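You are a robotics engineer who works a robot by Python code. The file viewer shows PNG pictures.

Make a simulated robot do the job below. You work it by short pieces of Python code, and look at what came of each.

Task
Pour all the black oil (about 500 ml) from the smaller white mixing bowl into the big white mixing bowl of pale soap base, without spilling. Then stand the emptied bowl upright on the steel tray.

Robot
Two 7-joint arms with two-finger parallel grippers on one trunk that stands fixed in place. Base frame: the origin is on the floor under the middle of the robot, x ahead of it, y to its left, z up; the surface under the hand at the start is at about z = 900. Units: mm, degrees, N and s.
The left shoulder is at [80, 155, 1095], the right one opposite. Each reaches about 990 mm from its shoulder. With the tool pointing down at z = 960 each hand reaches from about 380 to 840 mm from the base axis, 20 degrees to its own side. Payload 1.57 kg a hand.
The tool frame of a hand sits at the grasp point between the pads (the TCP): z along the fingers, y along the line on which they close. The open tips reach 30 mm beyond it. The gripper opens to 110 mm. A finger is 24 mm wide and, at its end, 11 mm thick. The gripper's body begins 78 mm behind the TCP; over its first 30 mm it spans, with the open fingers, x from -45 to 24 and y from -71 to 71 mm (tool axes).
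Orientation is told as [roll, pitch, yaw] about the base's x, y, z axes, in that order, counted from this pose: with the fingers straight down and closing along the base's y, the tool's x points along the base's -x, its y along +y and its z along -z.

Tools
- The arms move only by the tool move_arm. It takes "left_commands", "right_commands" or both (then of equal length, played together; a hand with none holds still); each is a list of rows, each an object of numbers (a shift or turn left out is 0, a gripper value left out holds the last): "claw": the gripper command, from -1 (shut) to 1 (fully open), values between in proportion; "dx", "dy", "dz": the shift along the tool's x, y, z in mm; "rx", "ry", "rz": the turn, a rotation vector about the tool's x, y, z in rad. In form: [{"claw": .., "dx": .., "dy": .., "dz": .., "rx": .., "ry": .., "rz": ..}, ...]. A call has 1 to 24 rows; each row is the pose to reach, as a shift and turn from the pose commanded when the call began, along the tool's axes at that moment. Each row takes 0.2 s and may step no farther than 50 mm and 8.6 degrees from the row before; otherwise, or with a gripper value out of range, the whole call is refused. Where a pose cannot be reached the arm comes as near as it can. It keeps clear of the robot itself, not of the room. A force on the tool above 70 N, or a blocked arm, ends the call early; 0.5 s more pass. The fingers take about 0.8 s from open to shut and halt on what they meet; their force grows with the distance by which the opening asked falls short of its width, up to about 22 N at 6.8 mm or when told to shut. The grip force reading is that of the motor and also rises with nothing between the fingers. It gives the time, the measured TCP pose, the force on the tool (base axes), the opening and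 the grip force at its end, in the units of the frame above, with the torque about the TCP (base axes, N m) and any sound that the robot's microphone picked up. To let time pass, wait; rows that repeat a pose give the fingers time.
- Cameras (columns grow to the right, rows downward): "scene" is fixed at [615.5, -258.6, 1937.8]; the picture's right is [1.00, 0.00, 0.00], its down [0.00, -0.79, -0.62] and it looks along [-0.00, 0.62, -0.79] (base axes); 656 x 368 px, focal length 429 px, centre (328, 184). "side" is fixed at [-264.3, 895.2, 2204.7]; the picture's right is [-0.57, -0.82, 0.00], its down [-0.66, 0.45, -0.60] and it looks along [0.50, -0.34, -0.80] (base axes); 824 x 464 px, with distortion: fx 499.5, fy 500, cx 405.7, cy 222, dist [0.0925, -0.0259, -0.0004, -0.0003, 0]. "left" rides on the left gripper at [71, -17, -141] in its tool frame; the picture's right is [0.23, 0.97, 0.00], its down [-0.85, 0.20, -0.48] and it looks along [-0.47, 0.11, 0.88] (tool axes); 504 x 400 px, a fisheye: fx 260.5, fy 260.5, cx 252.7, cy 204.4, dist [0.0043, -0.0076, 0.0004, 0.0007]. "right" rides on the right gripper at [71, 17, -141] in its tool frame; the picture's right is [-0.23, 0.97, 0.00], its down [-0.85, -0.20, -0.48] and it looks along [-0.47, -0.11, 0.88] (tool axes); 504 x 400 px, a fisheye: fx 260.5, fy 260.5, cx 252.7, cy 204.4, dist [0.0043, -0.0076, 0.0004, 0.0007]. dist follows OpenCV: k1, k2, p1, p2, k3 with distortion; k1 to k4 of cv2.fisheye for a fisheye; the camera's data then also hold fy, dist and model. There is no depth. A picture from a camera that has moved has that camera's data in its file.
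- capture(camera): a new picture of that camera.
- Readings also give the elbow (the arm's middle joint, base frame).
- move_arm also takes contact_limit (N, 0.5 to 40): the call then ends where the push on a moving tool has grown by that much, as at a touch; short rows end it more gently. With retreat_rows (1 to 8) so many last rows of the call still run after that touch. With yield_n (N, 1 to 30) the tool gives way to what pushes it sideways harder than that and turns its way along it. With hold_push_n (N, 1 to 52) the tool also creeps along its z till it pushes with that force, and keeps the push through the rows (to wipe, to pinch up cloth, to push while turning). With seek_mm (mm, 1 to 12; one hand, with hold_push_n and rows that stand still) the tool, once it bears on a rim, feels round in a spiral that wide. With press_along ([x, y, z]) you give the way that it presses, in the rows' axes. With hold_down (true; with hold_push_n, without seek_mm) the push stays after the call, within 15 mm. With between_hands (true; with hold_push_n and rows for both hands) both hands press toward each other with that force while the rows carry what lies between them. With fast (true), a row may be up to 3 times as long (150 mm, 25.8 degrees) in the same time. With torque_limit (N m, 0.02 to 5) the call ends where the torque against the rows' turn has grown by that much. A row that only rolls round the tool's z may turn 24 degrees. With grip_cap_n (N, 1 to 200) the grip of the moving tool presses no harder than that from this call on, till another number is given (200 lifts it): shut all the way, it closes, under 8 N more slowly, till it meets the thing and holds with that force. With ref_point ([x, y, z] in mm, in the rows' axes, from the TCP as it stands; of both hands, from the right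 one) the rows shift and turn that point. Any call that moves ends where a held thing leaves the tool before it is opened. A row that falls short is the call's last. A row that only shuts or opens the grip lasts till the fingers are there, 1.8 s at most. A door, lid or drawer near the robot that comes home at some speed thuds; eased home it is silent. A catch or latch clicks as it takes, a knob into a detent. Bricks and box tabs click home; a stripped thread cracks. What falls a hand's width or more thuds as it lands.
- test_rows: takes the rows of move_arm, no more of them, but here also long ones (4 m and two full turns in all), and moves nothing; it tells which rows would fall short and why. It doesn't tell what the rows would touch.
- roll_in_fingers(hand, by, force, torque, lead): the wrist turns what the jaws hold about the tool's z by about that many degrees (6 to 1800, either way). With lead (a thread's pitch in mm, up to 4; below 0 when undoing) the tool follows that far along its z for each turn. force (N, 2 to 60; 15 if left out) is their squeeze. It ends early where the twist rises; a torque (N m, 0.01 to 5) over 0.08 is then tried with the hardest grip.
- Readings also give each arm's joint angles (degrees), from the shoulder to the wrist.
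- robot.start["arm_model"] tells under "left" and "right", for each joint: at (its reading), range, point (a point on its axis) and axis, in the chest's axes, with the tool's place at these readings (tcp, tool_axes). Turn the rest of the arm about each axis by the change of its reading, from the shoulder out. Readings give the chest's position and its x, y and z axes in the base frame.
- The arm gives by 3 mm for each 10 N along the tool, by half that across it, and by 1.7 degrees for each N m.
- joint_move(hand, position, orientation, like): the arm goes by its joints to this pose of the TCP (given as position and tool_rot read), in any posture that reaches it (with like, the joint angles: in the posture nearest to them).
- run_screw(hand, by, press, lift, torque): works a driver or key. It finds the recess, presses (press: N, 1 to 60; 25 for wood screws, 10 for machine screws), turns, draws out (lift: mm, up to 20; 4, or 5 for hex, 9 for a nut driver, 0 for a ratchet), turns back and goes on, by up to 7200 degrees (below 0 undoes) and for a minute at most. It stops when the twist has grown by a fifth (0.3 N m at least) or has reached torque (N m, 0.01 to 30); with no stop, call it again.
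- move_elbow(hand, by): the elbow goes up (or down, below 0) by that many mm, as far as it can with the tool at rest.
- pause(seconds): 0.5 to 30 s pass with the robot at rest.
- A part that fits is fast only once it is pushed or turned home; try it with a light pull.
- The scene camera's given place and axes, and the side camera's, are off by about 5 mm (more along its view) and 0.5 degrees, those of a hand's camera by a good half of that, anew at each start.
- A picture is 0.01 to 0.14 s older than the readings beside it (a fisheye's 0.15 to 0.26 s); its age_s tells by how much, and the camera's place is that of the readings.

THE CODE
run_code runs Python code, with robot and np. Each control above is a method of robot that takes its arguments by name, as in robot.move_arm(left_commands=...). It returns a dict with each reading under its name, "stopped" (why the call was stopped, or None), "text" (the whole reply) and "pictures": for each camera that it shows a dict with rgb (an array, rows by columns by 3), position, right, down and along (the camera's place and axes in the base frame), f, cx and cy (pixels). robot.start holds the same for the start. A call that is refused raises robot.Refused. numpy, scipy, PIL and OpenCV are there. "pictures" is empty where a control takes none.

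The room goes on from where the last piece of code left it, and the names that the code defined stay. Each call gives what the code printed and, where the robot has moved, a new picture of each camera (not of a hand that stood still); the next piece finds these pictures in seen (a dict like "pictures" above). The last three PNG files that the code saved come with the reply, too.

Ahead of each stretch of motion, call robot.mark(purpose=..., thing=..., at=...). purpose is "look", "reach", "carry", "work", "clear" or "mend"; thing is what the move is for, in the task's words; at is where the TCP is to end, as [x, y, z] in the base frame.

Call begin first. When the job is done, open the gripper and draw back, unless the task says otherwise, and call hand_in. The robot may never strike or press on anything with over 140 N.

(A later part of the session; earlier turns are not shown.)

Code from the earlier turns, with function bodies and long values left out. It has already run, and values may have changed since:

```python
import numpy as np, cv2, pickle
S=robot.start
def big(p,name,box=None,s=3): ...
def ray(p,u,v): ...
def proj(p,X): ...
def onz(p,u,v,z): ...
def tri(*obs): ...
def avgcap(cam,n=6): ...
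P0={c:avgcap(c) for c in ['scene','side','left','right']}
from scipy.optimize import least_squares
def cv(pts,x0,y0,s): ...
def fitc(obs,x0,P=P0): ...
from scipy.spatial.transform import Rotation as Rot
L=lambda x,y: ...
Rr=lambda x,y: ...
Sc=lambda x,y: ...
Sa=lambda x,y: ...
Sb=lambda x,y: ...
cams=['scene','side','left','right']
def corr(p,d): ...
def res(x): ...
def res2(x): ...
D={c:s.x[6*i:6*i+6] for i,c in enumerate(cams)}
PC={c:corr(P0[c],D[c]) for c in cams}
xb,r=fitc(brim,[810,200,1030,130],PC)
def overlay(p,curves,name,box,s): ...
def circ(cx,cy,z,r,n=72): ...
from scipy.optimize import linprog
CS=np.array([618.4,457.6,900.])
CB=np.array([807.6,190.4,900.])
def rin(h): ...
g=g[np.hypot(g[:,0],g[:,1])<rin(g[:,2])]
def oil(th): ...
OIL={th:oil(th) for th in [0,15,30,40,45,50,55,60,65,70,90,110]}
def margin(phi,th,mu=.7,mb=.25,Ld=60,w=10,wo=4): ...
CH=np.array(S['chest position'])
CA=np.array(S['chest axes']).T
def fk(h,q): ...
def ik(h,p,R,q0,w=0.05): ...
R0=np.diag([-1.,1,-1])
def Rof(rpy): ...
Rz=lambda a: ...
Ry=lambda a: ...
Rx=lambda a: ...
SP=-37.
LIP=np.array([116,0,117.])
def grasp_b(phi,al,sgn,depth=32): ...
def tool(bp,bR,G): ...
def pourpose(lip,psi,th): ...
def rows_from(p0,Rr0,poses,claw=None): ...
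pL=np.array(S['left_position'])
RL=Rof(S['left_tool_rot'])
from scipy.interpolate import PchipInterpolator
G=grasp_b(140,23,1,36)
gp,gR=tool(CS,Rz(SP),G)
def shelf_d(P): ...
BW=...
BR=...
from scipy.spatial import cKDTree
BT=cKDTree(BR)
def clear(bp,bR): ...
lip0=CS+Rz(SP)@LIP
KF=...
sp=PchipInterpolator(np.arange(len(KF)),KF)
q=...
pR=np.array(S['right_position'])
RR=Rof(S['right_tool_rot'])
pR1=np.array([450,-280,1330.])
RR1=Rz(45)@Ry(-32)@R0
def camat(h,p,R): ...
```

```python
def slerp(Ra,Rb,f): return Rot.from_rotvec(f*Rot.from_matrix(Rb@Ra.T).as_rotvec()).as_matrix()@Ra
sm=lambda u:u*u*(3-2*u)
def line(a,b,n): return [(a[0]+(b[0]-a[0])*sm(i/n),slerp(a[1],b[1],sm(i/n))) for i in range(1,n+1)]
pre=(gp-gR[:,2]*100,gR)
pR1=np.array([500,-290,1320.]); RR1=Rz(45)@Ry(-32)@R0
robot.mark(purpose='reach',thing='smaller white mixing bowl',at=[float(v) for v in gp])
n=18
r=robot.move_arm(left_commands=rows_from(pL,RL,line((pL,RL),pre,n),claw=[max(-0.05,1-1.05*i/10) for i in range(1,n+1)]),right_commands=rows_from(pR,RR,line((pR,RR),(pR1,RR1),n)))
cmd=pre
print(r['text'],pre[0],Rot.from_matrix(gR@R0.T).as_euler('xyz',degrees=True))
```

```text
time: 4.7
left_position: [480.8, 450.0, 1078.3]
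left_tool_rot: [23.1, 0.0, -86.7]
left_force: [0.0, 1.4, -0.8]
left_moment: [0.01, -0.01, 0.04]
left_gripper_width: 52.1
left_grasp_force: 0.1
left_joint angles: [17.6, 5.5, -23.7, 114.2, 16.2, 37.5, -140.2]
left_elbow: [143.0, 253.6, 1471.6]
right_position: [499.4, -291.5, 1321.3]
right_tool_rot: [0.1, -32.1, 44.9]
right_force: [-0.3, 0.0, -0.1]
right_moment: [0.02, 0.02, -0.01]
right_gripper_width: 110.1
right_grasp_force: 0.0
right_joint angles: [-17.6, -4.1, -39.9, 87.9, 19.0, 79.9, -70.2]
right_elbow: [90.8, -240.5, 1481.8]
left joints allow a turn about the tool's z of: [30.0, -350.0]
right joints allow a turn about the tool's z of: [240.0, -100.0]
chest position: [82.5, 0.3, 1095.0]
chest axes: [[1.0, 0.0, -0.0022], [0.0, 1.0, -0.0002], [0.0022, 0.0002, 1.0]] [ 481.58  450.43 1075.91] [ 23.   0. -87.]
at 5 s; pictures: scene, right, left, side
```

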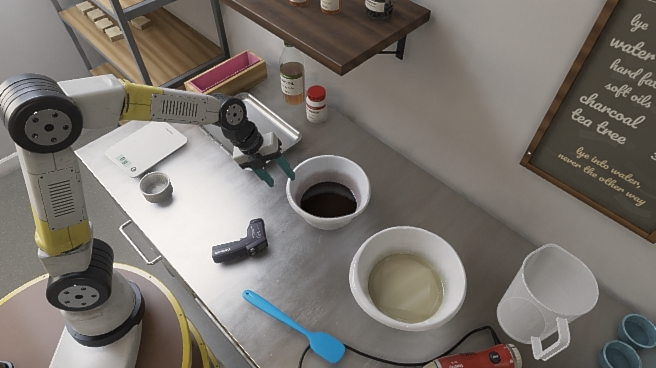

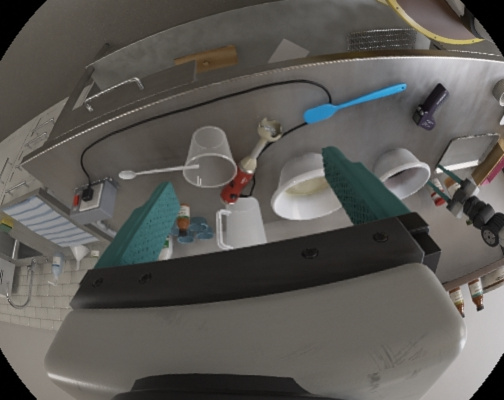

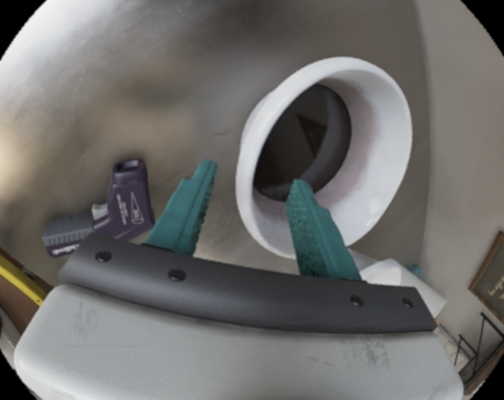

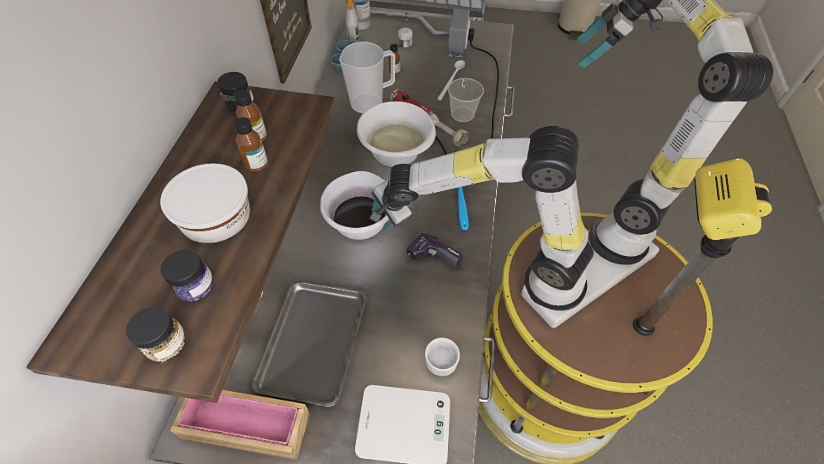

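```python
def cor_hand(h,p):
    # same mount correction as at the start, carried along with the camera
    F=lambda c:np.stack([c['right'],c['down'],c['along']],1)
    Q=F(p)@F(P0[h]).T
    return corr(p,np.r_[Q@D[h][:3],Q@D[h][3:]])
def cap(c,n=4):
    p=avgcap(c,n); return cor_hand(c,p) if c in('left','right') else corr(p,D[c])
P1={c:cap(c) for c in cams}
cs=[(circ(618.4,457.6,1018,109),(255,0,0)),(circ(618.4,457.6,935.4,80.6),(0,255,0)),(circ(618.4,457.6,900,70),(0,0,255)),(circ(618.4,457.6,1006,116),(255,255,0)),(np.linspace(pre[0],gp,11),(255,0,255)),([lip0],(0,255,255))]
overlay(P1['left'],cs,'a.png',(190,40,430,280),5)
big(P1['left'],'b.png',(190,40,430,280),5)
cs2=cs[:4]+[(circ(*xb),(255,0,0)),(circ(808.2,190.2,958,92.8),(0,255,0))]
overlay(P1['right'],cs2,'c.png',(255,130,445,235),8)
```

```text
at 5 s; pictures: a.png, b.png, c.png
```

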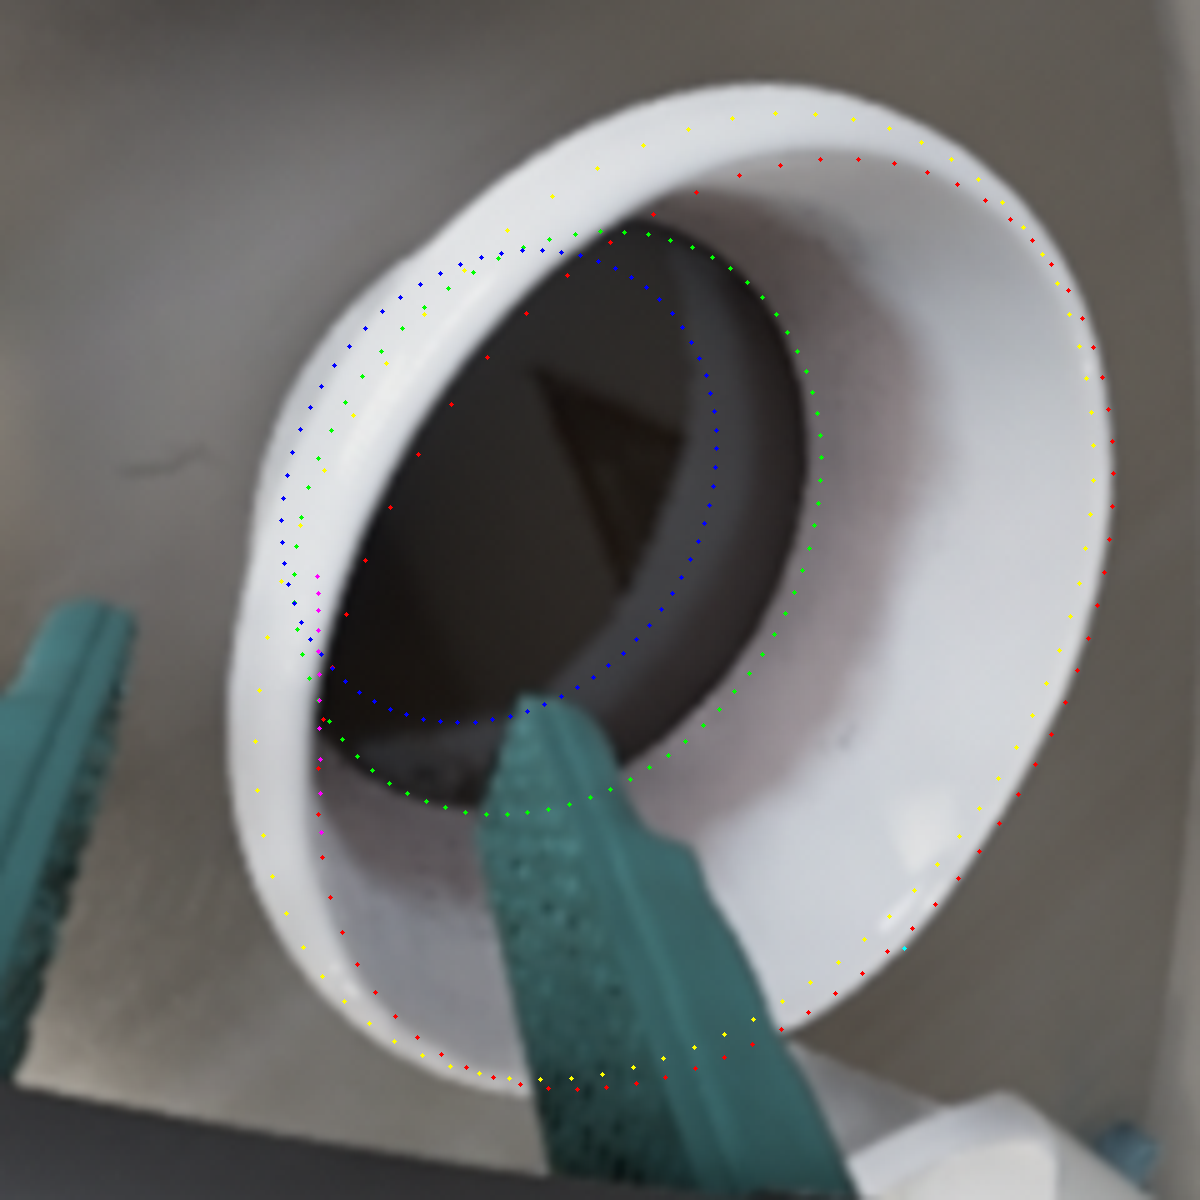

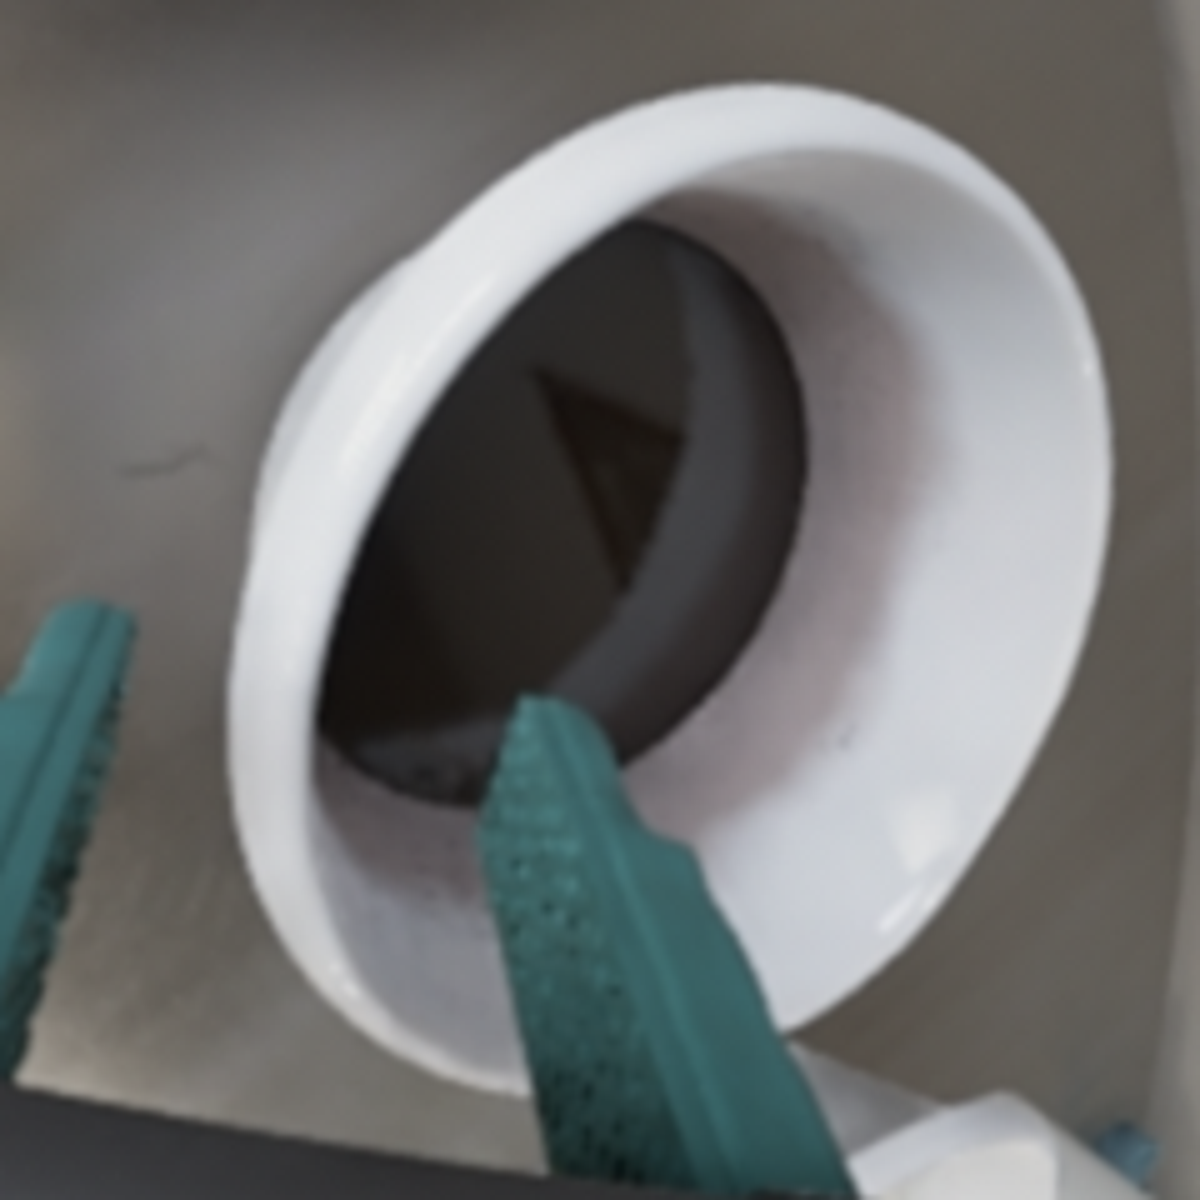

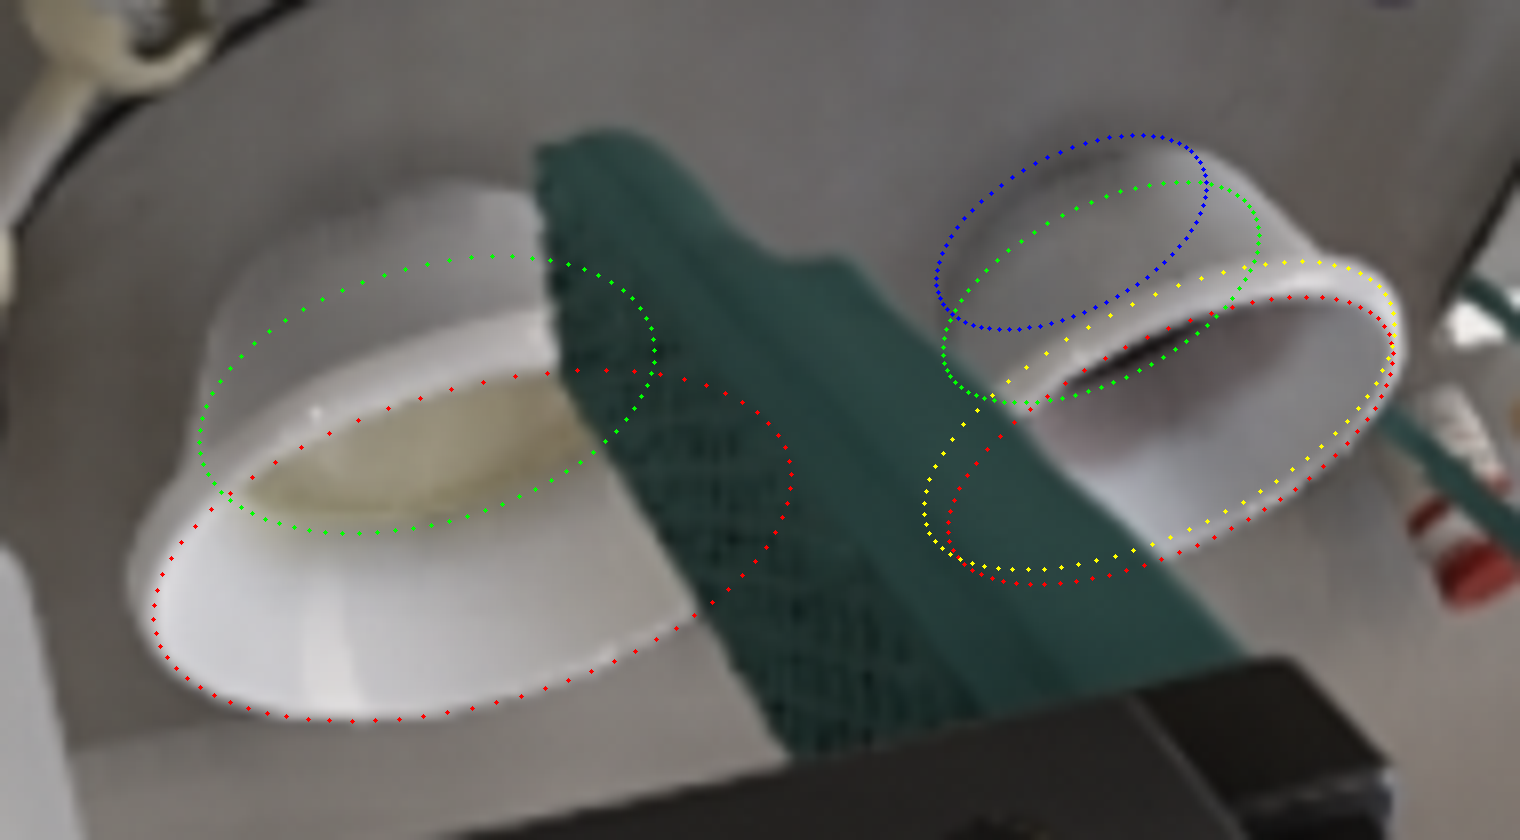

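```python
raw=avgcap('left',2)
pm=np.array(r['left_position']);Rm=Rof(r['left_tool_rot'])
tips=[pm+Rm@np.array([sx*12,sy*26,30.]) for sy in(-1,1) for sx in(1,-1)]
inner=cv([(830,148),(720,170),(620,225),(520,300),(430,410),(365,540),(325,660),(313,780)],190,40,5)
far=cv([(1112,470),(1095,610),(1040,745),(970,870),(890,955),(800,1022)],190,40,5)
outer=cv([(770,83),(650,105),(540,160),(450,230),(245,580),(228,700),(240,840),(290,950)],190,40,5)
lq=cv([(640,222),(720,255),(785,340),(807,450),(790,570),(730,680),(640,755),(470,806),(390,788),(330,748)],190,40,5)
for nm,c in(('raw',raw),('cor',P1['left'])):
    print(nm,((proj(c,tips)-[190,40])*5).round(0).tolist())
    for z in(930,935,940):
        X=np.array([onz(c,u,v,z) for u,v in lq]); f=least_squares(lambda a:np.hypot(X[:,0]-a[0],X[:,1]-a[1])-a[2],[618,457,80]); print(' liq',z,f.x,np.abs(f.fun).max())
    for n_,pts,z in(('inner',inner,1018),('far',far,1018),('outer',outer,1008)):
        X=np.array([onz(c,u,v,z) for u,v in pts])-CS
        print(' ',n_,[(int(np.degrees(np.arctan2(a[1],a[0]))),round(float(np.hypot(a[0],a[1])),1)) for a in X])
big(P1['side'],'a.png',(345,90,450,180),10)
```

```text
raw [[146.0, 591.0], [117.0, 746.0], [512.0, 671.0], [465.0, 818.0]]
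 liq 930 [621.37 454.41  84.8 ] 1.578431455597567
 liq 935 [617.38 455.58  83.22] 1.5490930279744077
 liq 940 [613.4  456.76  81.65] 1.5197540821129536
  inner [(111, 109.0), (125, 108.1), (137, 107.0), (149, 107.9), (162, 108.0), (174, 107.4), (-173, 108.2), (-160, 108.5)]
  far [(36, 115.9), (16, 118.7), (-3, 118.7), (-23, 125.3), (-38, 125.1), (-54, 123.7)]
  outer [(114, 120.2), (127, 120.4), (139, 120.5), (149, 120.8), (-178, 121.2), (-167, 120.9), (-153, 120.8), (-137, 120.2)]
cor [[151.0, 619.0], [121.0, 777.0], [526.0, 700.0], [478.0, 849.0]]
 liq 930 [616.05 458.15  82.6 ] 1.4170522013400273
 liq 935 [612.11 459.3   81.03] 1.3901443460702296
 liq 940 [608.16 460.45  79.46] 1.363236238507028
  inner [(113, 111.1), (127, 111.1), (138, 110.5), (149, 111.6), (161, 111.6), (173, 110.7), (-175, 110.7), (-163, 110.0)]
  far [(40, 108.3), (19, 108.2), (-1, 106.0), (-22, 111.3), (-39, 111.2), (-56, 110.8)]
  outer [(116, 122.1), (128, 123.1), (139, 123.5), (149, 124.0), (179, 123.4), (-169, 122.4), (-156, 121.0), (-141, 118.7)]
at 5 s; pictures: a.png
```

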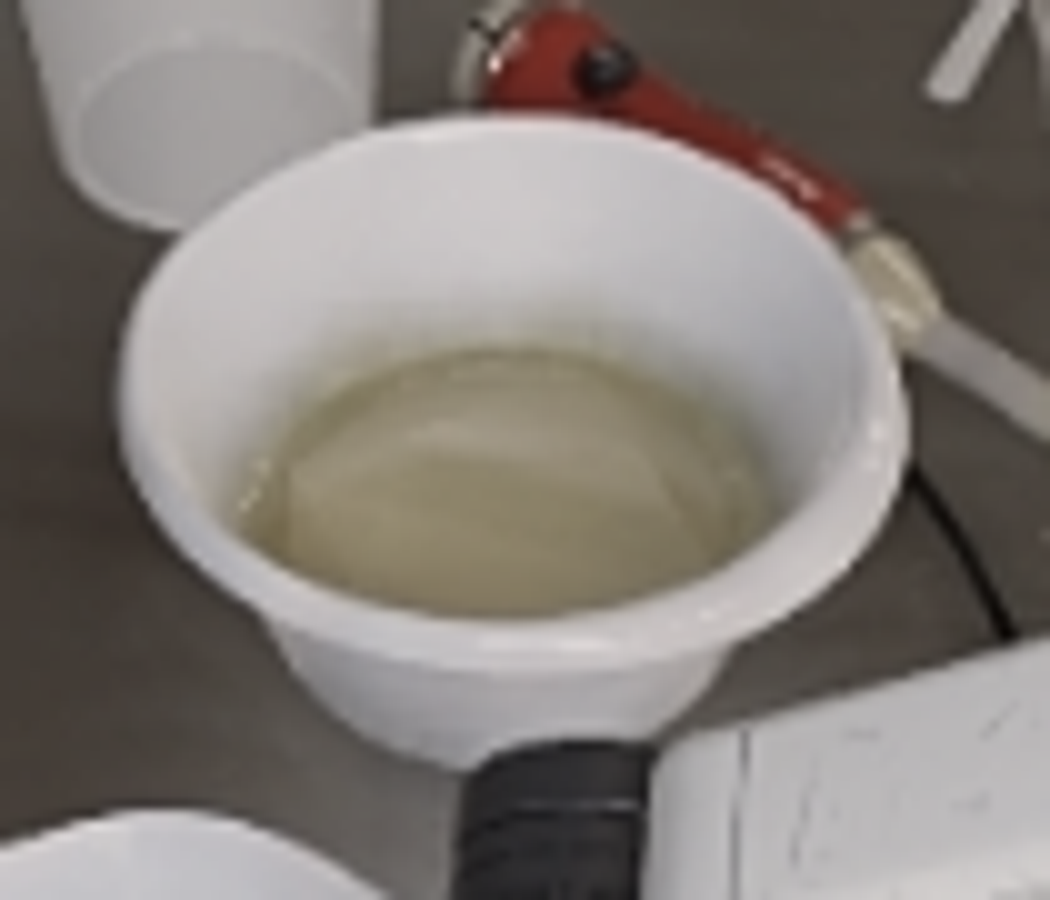

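```python
G=grasp_b(140,25,1,38)
gp,gR=tool(CS,Rz(SP),G); gp=gp+np.array([-3.5,0,-1.0])
poses=line(cmd,(gp,gR),7)+[(gp,gR)]
r=robot.move_arm(left_commands=rows_from(*cmd,poses,claw=[-0.05]*7+[-1]))
cmd=(gp,gR)
print(r['text'],gp)
```

```text
time: 7.5
left_position: [520.8, 452.6, 983.9]
left_tool_rot: [24.9, -0.2, -86.5]
left_force: [0.1, 2.4, 2.6]
left_moment: [-0.18, 0.0, 0.05]
left_gripper_width: 17.1
left_grasp_force: 21.9
left_joint angles: [25.2, 17.3, -16.1, 116.4, 32.3, 24.3, -155.0]
left_elbow: [213.6, 287.2, 1441.2]
right_position: [499.4, -291.3, 1321.3]
right_tool_rot: [0.1, -32.1, 44.9]
right_force: [-0.3, -0.2, 0.1]
right_moment: [-0.01, 0.0, -0.01]
right_gripper_width: 110.1
right_grasp_force: 0.1
right_joint angles: [-17.6, -4.1, -39.9, 88.0, 19.0, 79.9, -70.2]
right_elbow: [90.8, -240.5, 1481.8]
left joints allow a turn about the tool's z of: [100.0, -360.0]
chest position: [82.6, 0.4, 1095.0]
chest axes: [[1.0, 0.0001, -0.0023], [-0.0001, 1.0, -0.0003], [0.0023, 0.0003, 1.0]] [519.09 452.58 981.56]
at 8 s; pictures: scene, left, side
```

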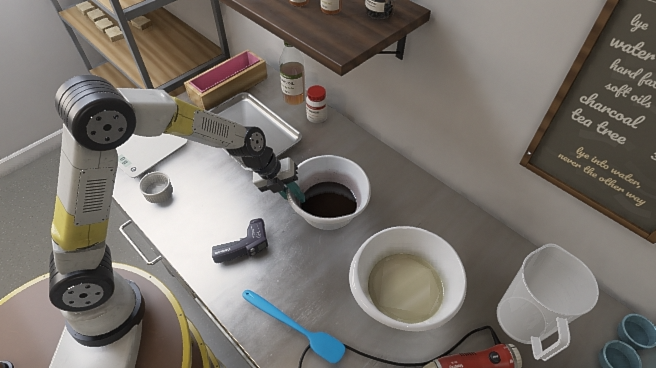

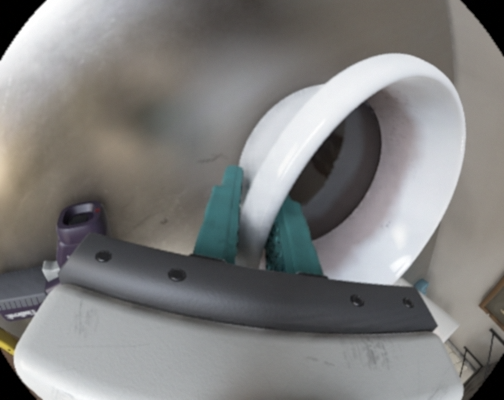

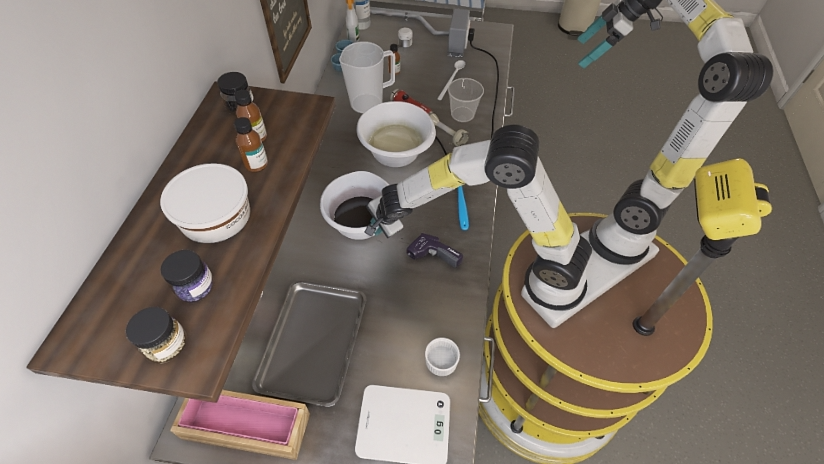

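```python
P2={c:cap(c,3) for c in cams}; rg=r
up=(gp+[0,0,65],gR)
robot.mark(purpose='carry',thing='smaller white mixing bowl',at=[float(v) for v in up[0]])
r=robot.move_arm(left_commands=rows_from(*cmd,line(cmd,up,9)))
cmd=up
print(r['stopped'],r['text'])
P3={c:cap(c,3) for c in cams}
big(P2['left'],'a.png',(170,30,490,300),4)
big(P3['left'],'b.png',(170,30,490,300),4)
big(P3['scene'],'c.png',(265,130,385,240),9)
```

```text
None time: 10.6
left_position: [519.2, 452.3, 1048.0]
left_tool_rot: [25.0, 0.2, -86.6]
left_force: [0.5, -0.1, -6.6]
left_moment: [-0.05, 0.61, -0.02]
left_gripper_width: 17.5
left_grasp_force: 21.9
left_joint angles: [19.6, 11.3, -20.4, 112.8, 21.7, 32.1, -143.5]
left_elbow: [180.4, 266.3, 1457.9]
right_position: [499.5, -291.3, 1321.3]
right_tool_rot: [0.1, -32.1, 44.9]
right_force: [0.6, -0.3, -0.4]
right_moment: [-0.02, 0.0, -0.03]
right_gripper_width: 110.1
right_grasp_force: 0.2
right_joint angles: [-17.6, -4.1, -39.9, 88.0, 19.0, 79.9, -70.2]
right_elbow: [89.4, -242.3, 1477.4]
left joints allow a turn about the tool's z of: [30.0, -350.0]
chest position: [83.0, 0.5, 1095.0]
chest axes: [[1.0, 0.0, -0.0026], [0.0, 1.0, -0.0004], [0.0026, 0.0004, 1.0]]
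at 11 s; pictures: scene, left, side, a.png, b.png, c.png
```

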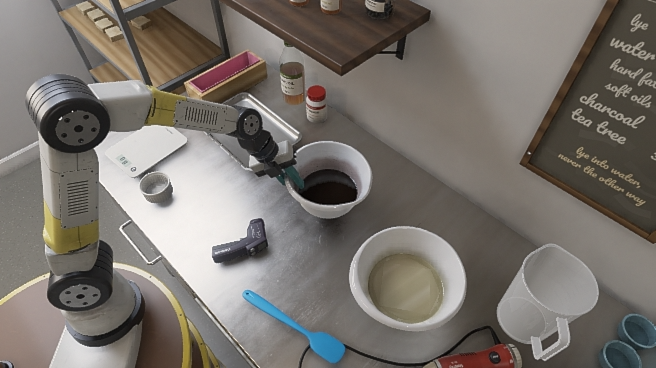

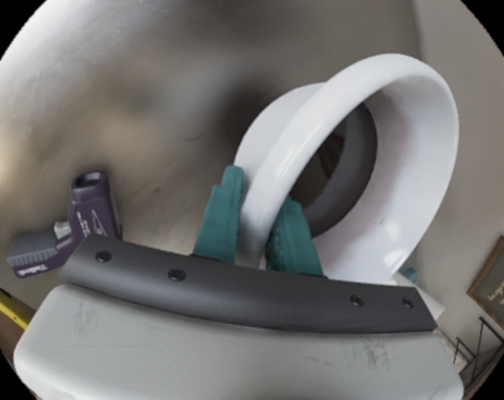

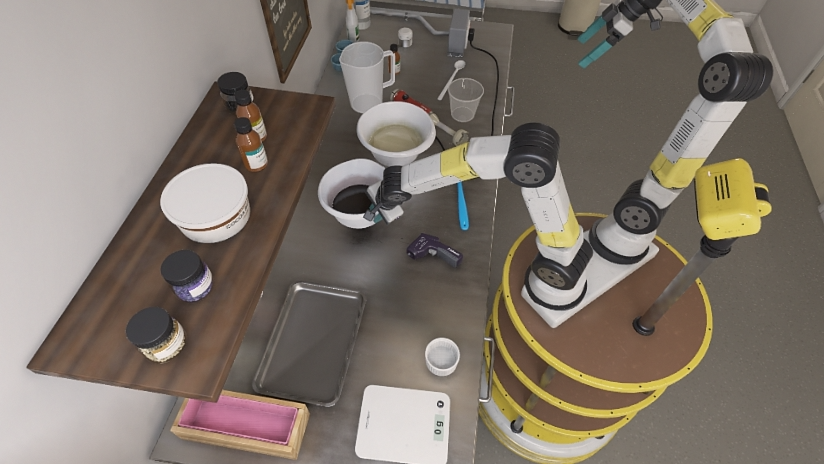

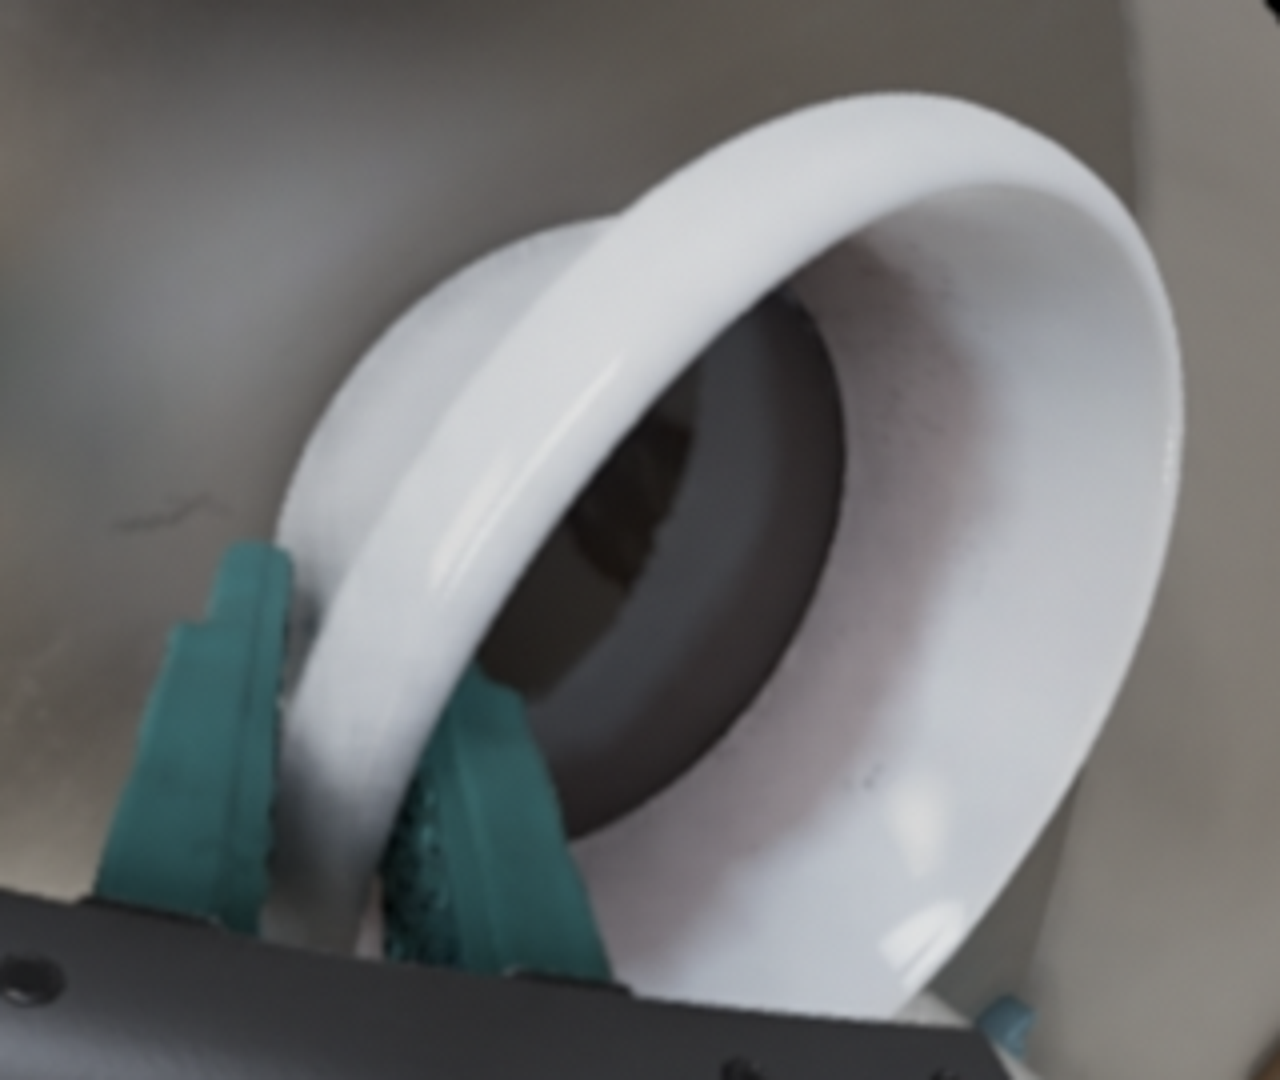

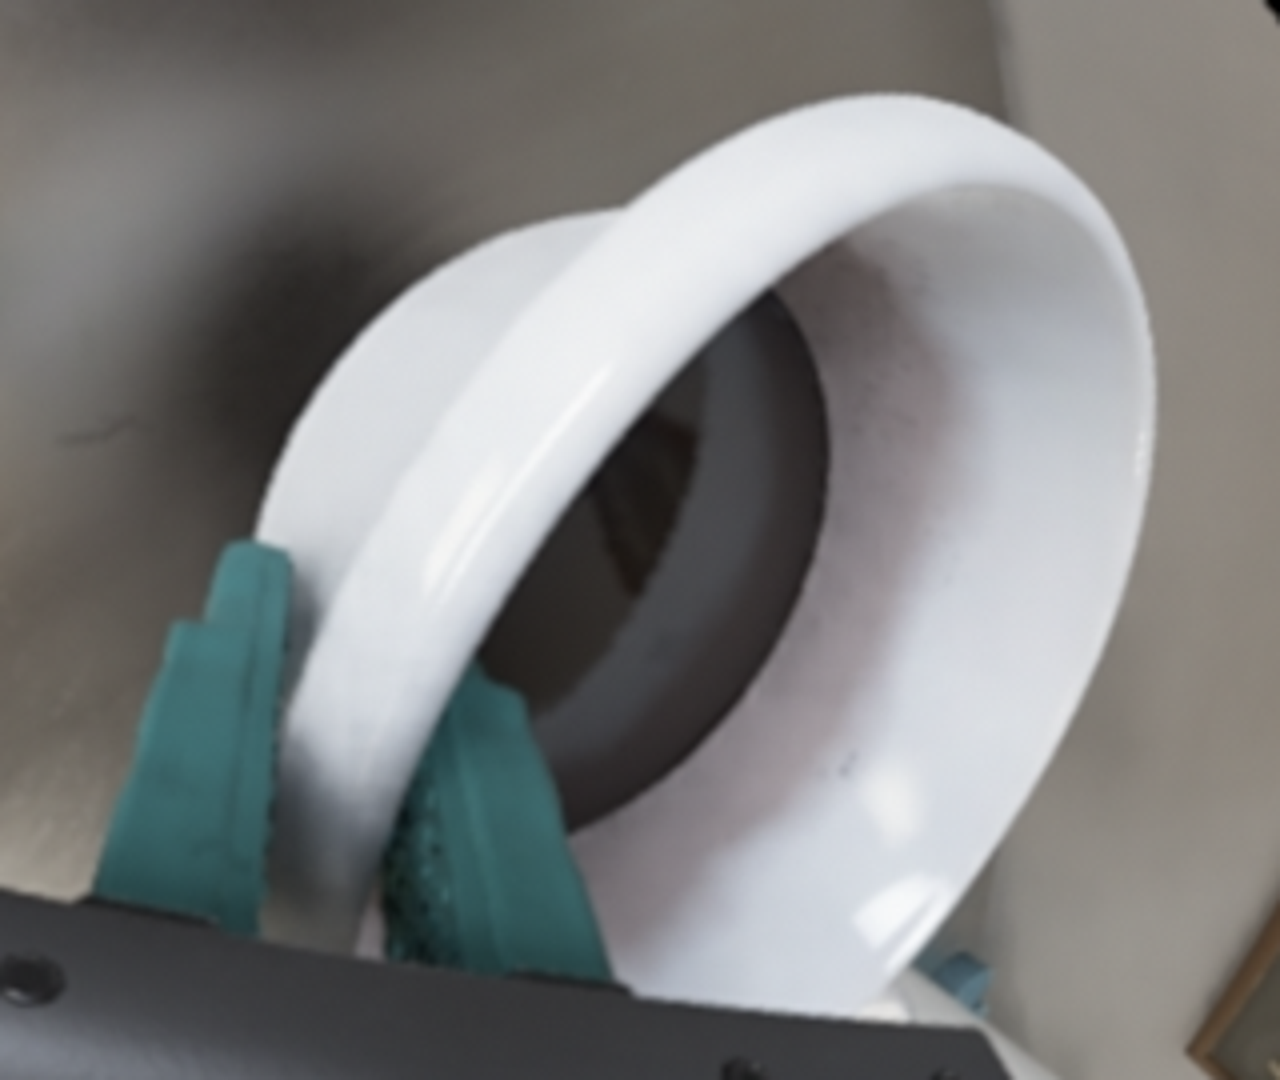

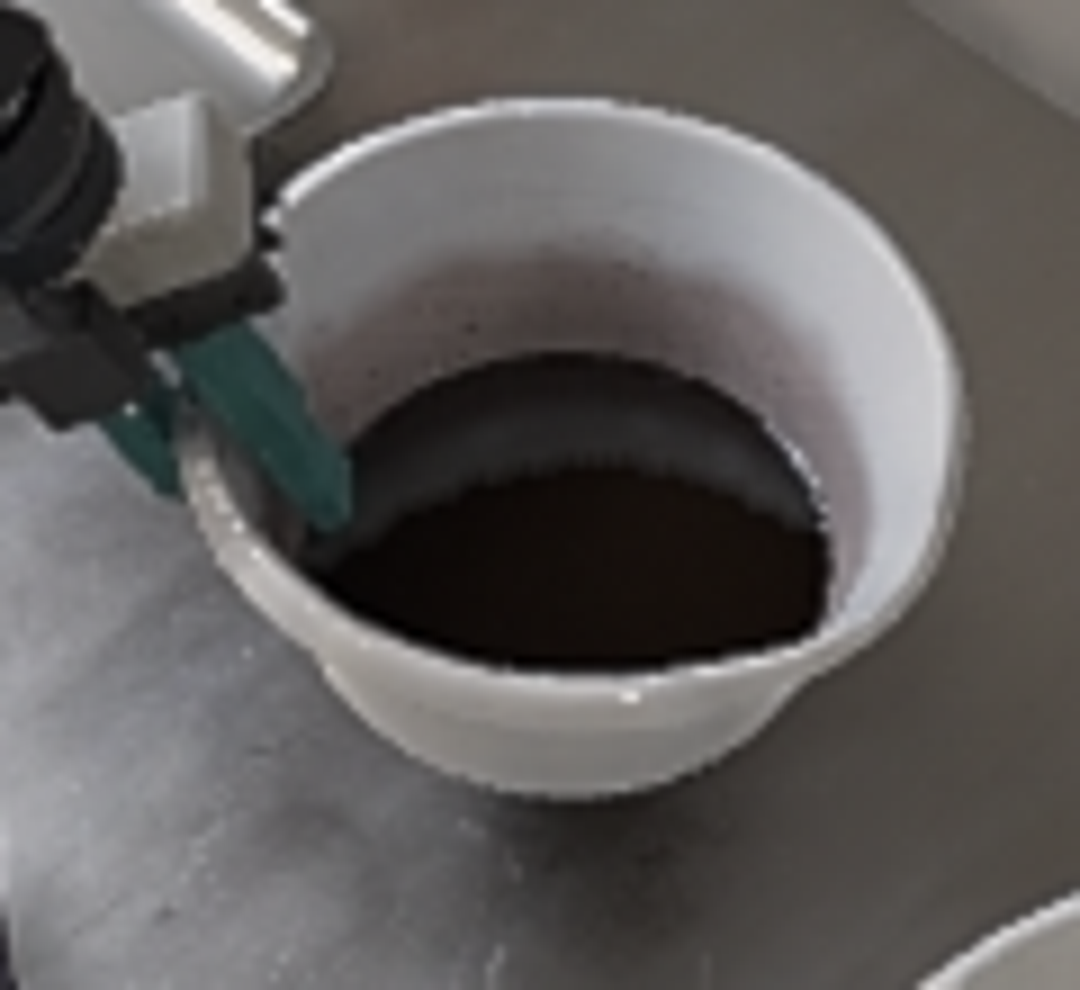

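```python
pg=np.array(rg['left_position']);Rg=Rof(rg['left_tool_rot'])
# bowl pose in the tool frame when gripped on the table
Bp0=Rg.T@(CS+[-1,0,0]-pg); BR0=Rg.T@Rz(SP); PIV=np.array([0,0,-32.])
sil=cv([(1120,203),(1165,290),(1184,400),(1172,530),(1135,665),(1080,775),(1020,870),(965,955),(920,995)],170,30,4)
bas=cv([(600,218),(500,248),(400,320),(320,420),(280,520)],170,30,4)
nr=cv([(900,93),(780,118),(690,165),(540,295),(440,415),(360,545)],170,30,4)
FE=np.array([onz(P2['left'],u,v,1017) for u,v in sil]+[onz(P2['left'],u,v,912) for u,v in bas]+[onz(P2['left'],u,v,1005) for u,v in nr]+[onz(P2['left'],170+873/4,30+775/4,972)])
FE=(FE-pg)@Rg
def inhand(rv):
    Q=Rot.from_rotvec(np.radians(rv)).as_matrix(); return PIV+Q@(Bp0-PIV),Q@BR0,(FE-PIV)@Q.T+PIV
def Gof(rv):
    p,R,_=inhand(rv); return -R.T@p,R.T
def show(P,r,rv,boxes):
    pm=np.array(r['left_position']);Rm=Rof(r['left_tool_rot']); p,R,F=inhand(rv); bp=pm+Rm@p;bR=Rm@R
    overlay(P['left'],[(F@Rm.T+pm,(255,0,0))],'a.png',(170,20,500,310),4)
    cs=[(circ(0,0,118,109)@bR.T+bp,(255,0,0)),(circ(0,0,0,70)@bR.T+bp,(0,0,255)),([bp+bR@LIP],(0,255,0))]
    for (c,b,s_),n in zip(boxes,['b.png','c.png']): overlay(P[c],cs,n,b,s_)
    a=bR[:,2]; print('base',bp,'lip',bp+bR@LIP,'tilt',np.degrees(np.arccos(a[2])),'toward',np.degrees(np.arctan2(a[1],a[0])))
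pm=np.array(r['left_position']);Rm=Rof(r['left_tool_rot'])
for a in(-3,-2,0,2,2.5,3):
    F=inhand([a,0,0])[2]; print(a,((proj(P3['left'],F[[2,12,-1]]@Rm.T+pm)-[170,30])*4).round(0).tolist())
show(P3,r,[2.7,0,0],[('scene',(265,130,385,240),9)])
G=Gof([2.7,0,0])
def spline(keys,ts):
    Ra=keys[0][1]
    Y=np.array([np.r_[p,Rot.from_matrix(R@Ra.T).as_rotvec()] for p,R in keys])
    from scipy.interpolate import CubicSpline
    c=CubicSpline(ts,Y,bc_type='natural')
    return lambda u:(c(u)[:3],Rot.from_rotvec(c(u)[3:]).as_matrix()@Ra)
def check(poses,G,q,step=2):
    for i,(p,R) in enumerate(poses):
        q,e=ik('left',p,R,q); P=fk('left',q)[2]
        if i%step!=step-1: continue
        bR=R@G[1].T; bp=p-bR@G[0]
        arm=np.concatenate([np.linspace(P[3],P[5],15),np.linspace(P[5],p,15),[p+R@[71,-17,-141]]])
        print(i,'lip',(bp+bR@LIP).round(0),'tilt',round(np.degrees(np.arccos(min(1,bR[2,2])))),p.round(0),q.round(0),round(e,1),'shelf',round(shelf_d(arm)),'bowl',round(clear(bp,bR)),'low',round((BW@bR.T+bp)[:,2].min()))
    return q
PP=lambda x,y,z,psi,th:tool(*pourpose([x,y,z],psi,th),G)
f=spline([cmd,PP(722,325,1108,-42,8),PP(755,255,1130,-55,20),PP(788,222,1126,-72,32)],[0,.3,.66,1])
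carry=[f(sm(i/20)) for i in range(1,21)]
q=check(carry,G,np.array(r['left_joint angles']))
```

```text
-3 [[1213.0, 415.0], [334.0, 426.0], [895.0, 797.0]]
-2 [[1201.0, 410.0], [325.0, 425.0], [886.0, 790.0]]
0 [[1179.0, 399.0], [307.0, 421.0], [866.0, 777.0]]
2 [[1156.0, 388.0], [289.0, 418.0], [847.0, 764.0]]
2.5 [[1150.0, 386.0], [285.0, 417.0], [842.0, 761.0]]
3 [[1144.0, 383.0], [280.0, 416.0], [837.0, 758.0]]
base [610.5  457.42 959.19] lip [ 708.26  386.96 1071.54] tilt 2.6305840687673854 toward -5.344667077084811
1 lip [ 709.  380. 1074.] tilt 3 [ 520.  448. 1052.] [  19.   11.  -20.  112.   21.   33. -143.] 0.0 shelf 202 bowl 71 low 959
3 lip [ 712.  365. 1084.] tilt 4 [ 524.  436. 1066.] [  16.   10.  -21.  112.   16.   34. -138.] 0.0 shelf 200 bowl 67 low 970
5 lip [ 717.  342. 1099.] tilt 6 [ 531.  419. 1086.] [  11.    8.  -22.  111.    9.   36. -130.] 0.0 shelf 195 bowl 61 low 987
7 lip [ 726.  314. 1113.] tilt 9 [ 544.  401. 1112.] [   7.    8.  -21.  107.    1.   41. -124.] 0.0 shelf 171 bowl 47 low 1005
9 lip [ 739.  283. 1124.] tilt 14 [ 566.  385. 1139.] [   4.   10.  -20.  100.   -5.   48. -122.] 0.0 shelf 139 bowl 33 low 1021
11 lip [ 754.  257. 1130.] tilt 20 [ 594.  375. 1163.] [   1.   13.  -19.   92.   -8.   55. -124.] 0.0 shelf 107 bowl 23 low 1034
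13 lip [ 768.  239. 1131.] tilt 24 [ 624.  371. 1179.] [   0.   17.  -18.   84.  -11.   61. -128.] 0.0 shelf 78 bowl 17 low 1042
15 lip [ 778.  229. 1129.] tilt 28 [ 650.  371. 1190.] [   0.   21.  -17.   77.  -12.   64. -133.] 0.0 shelf 67 bowl 16 low 1046
17 lip [ 786.  224. 1127.] tilt 31 [ 668.  372. 1196.] [   0.   24.  -16.   72.  -13.   66. -137.] 0.0 shelf 72 bowl 17 low 1049
19 lip [ 788.  222. 1126.] tilt 32 [ 675.  372. 1199.] [   0.   25.  -16.   70.  -14.   67. -138.] 0.0 shelf 76 bowl 17 low 1050
at 11 s; pictures: a.png, b.png
```

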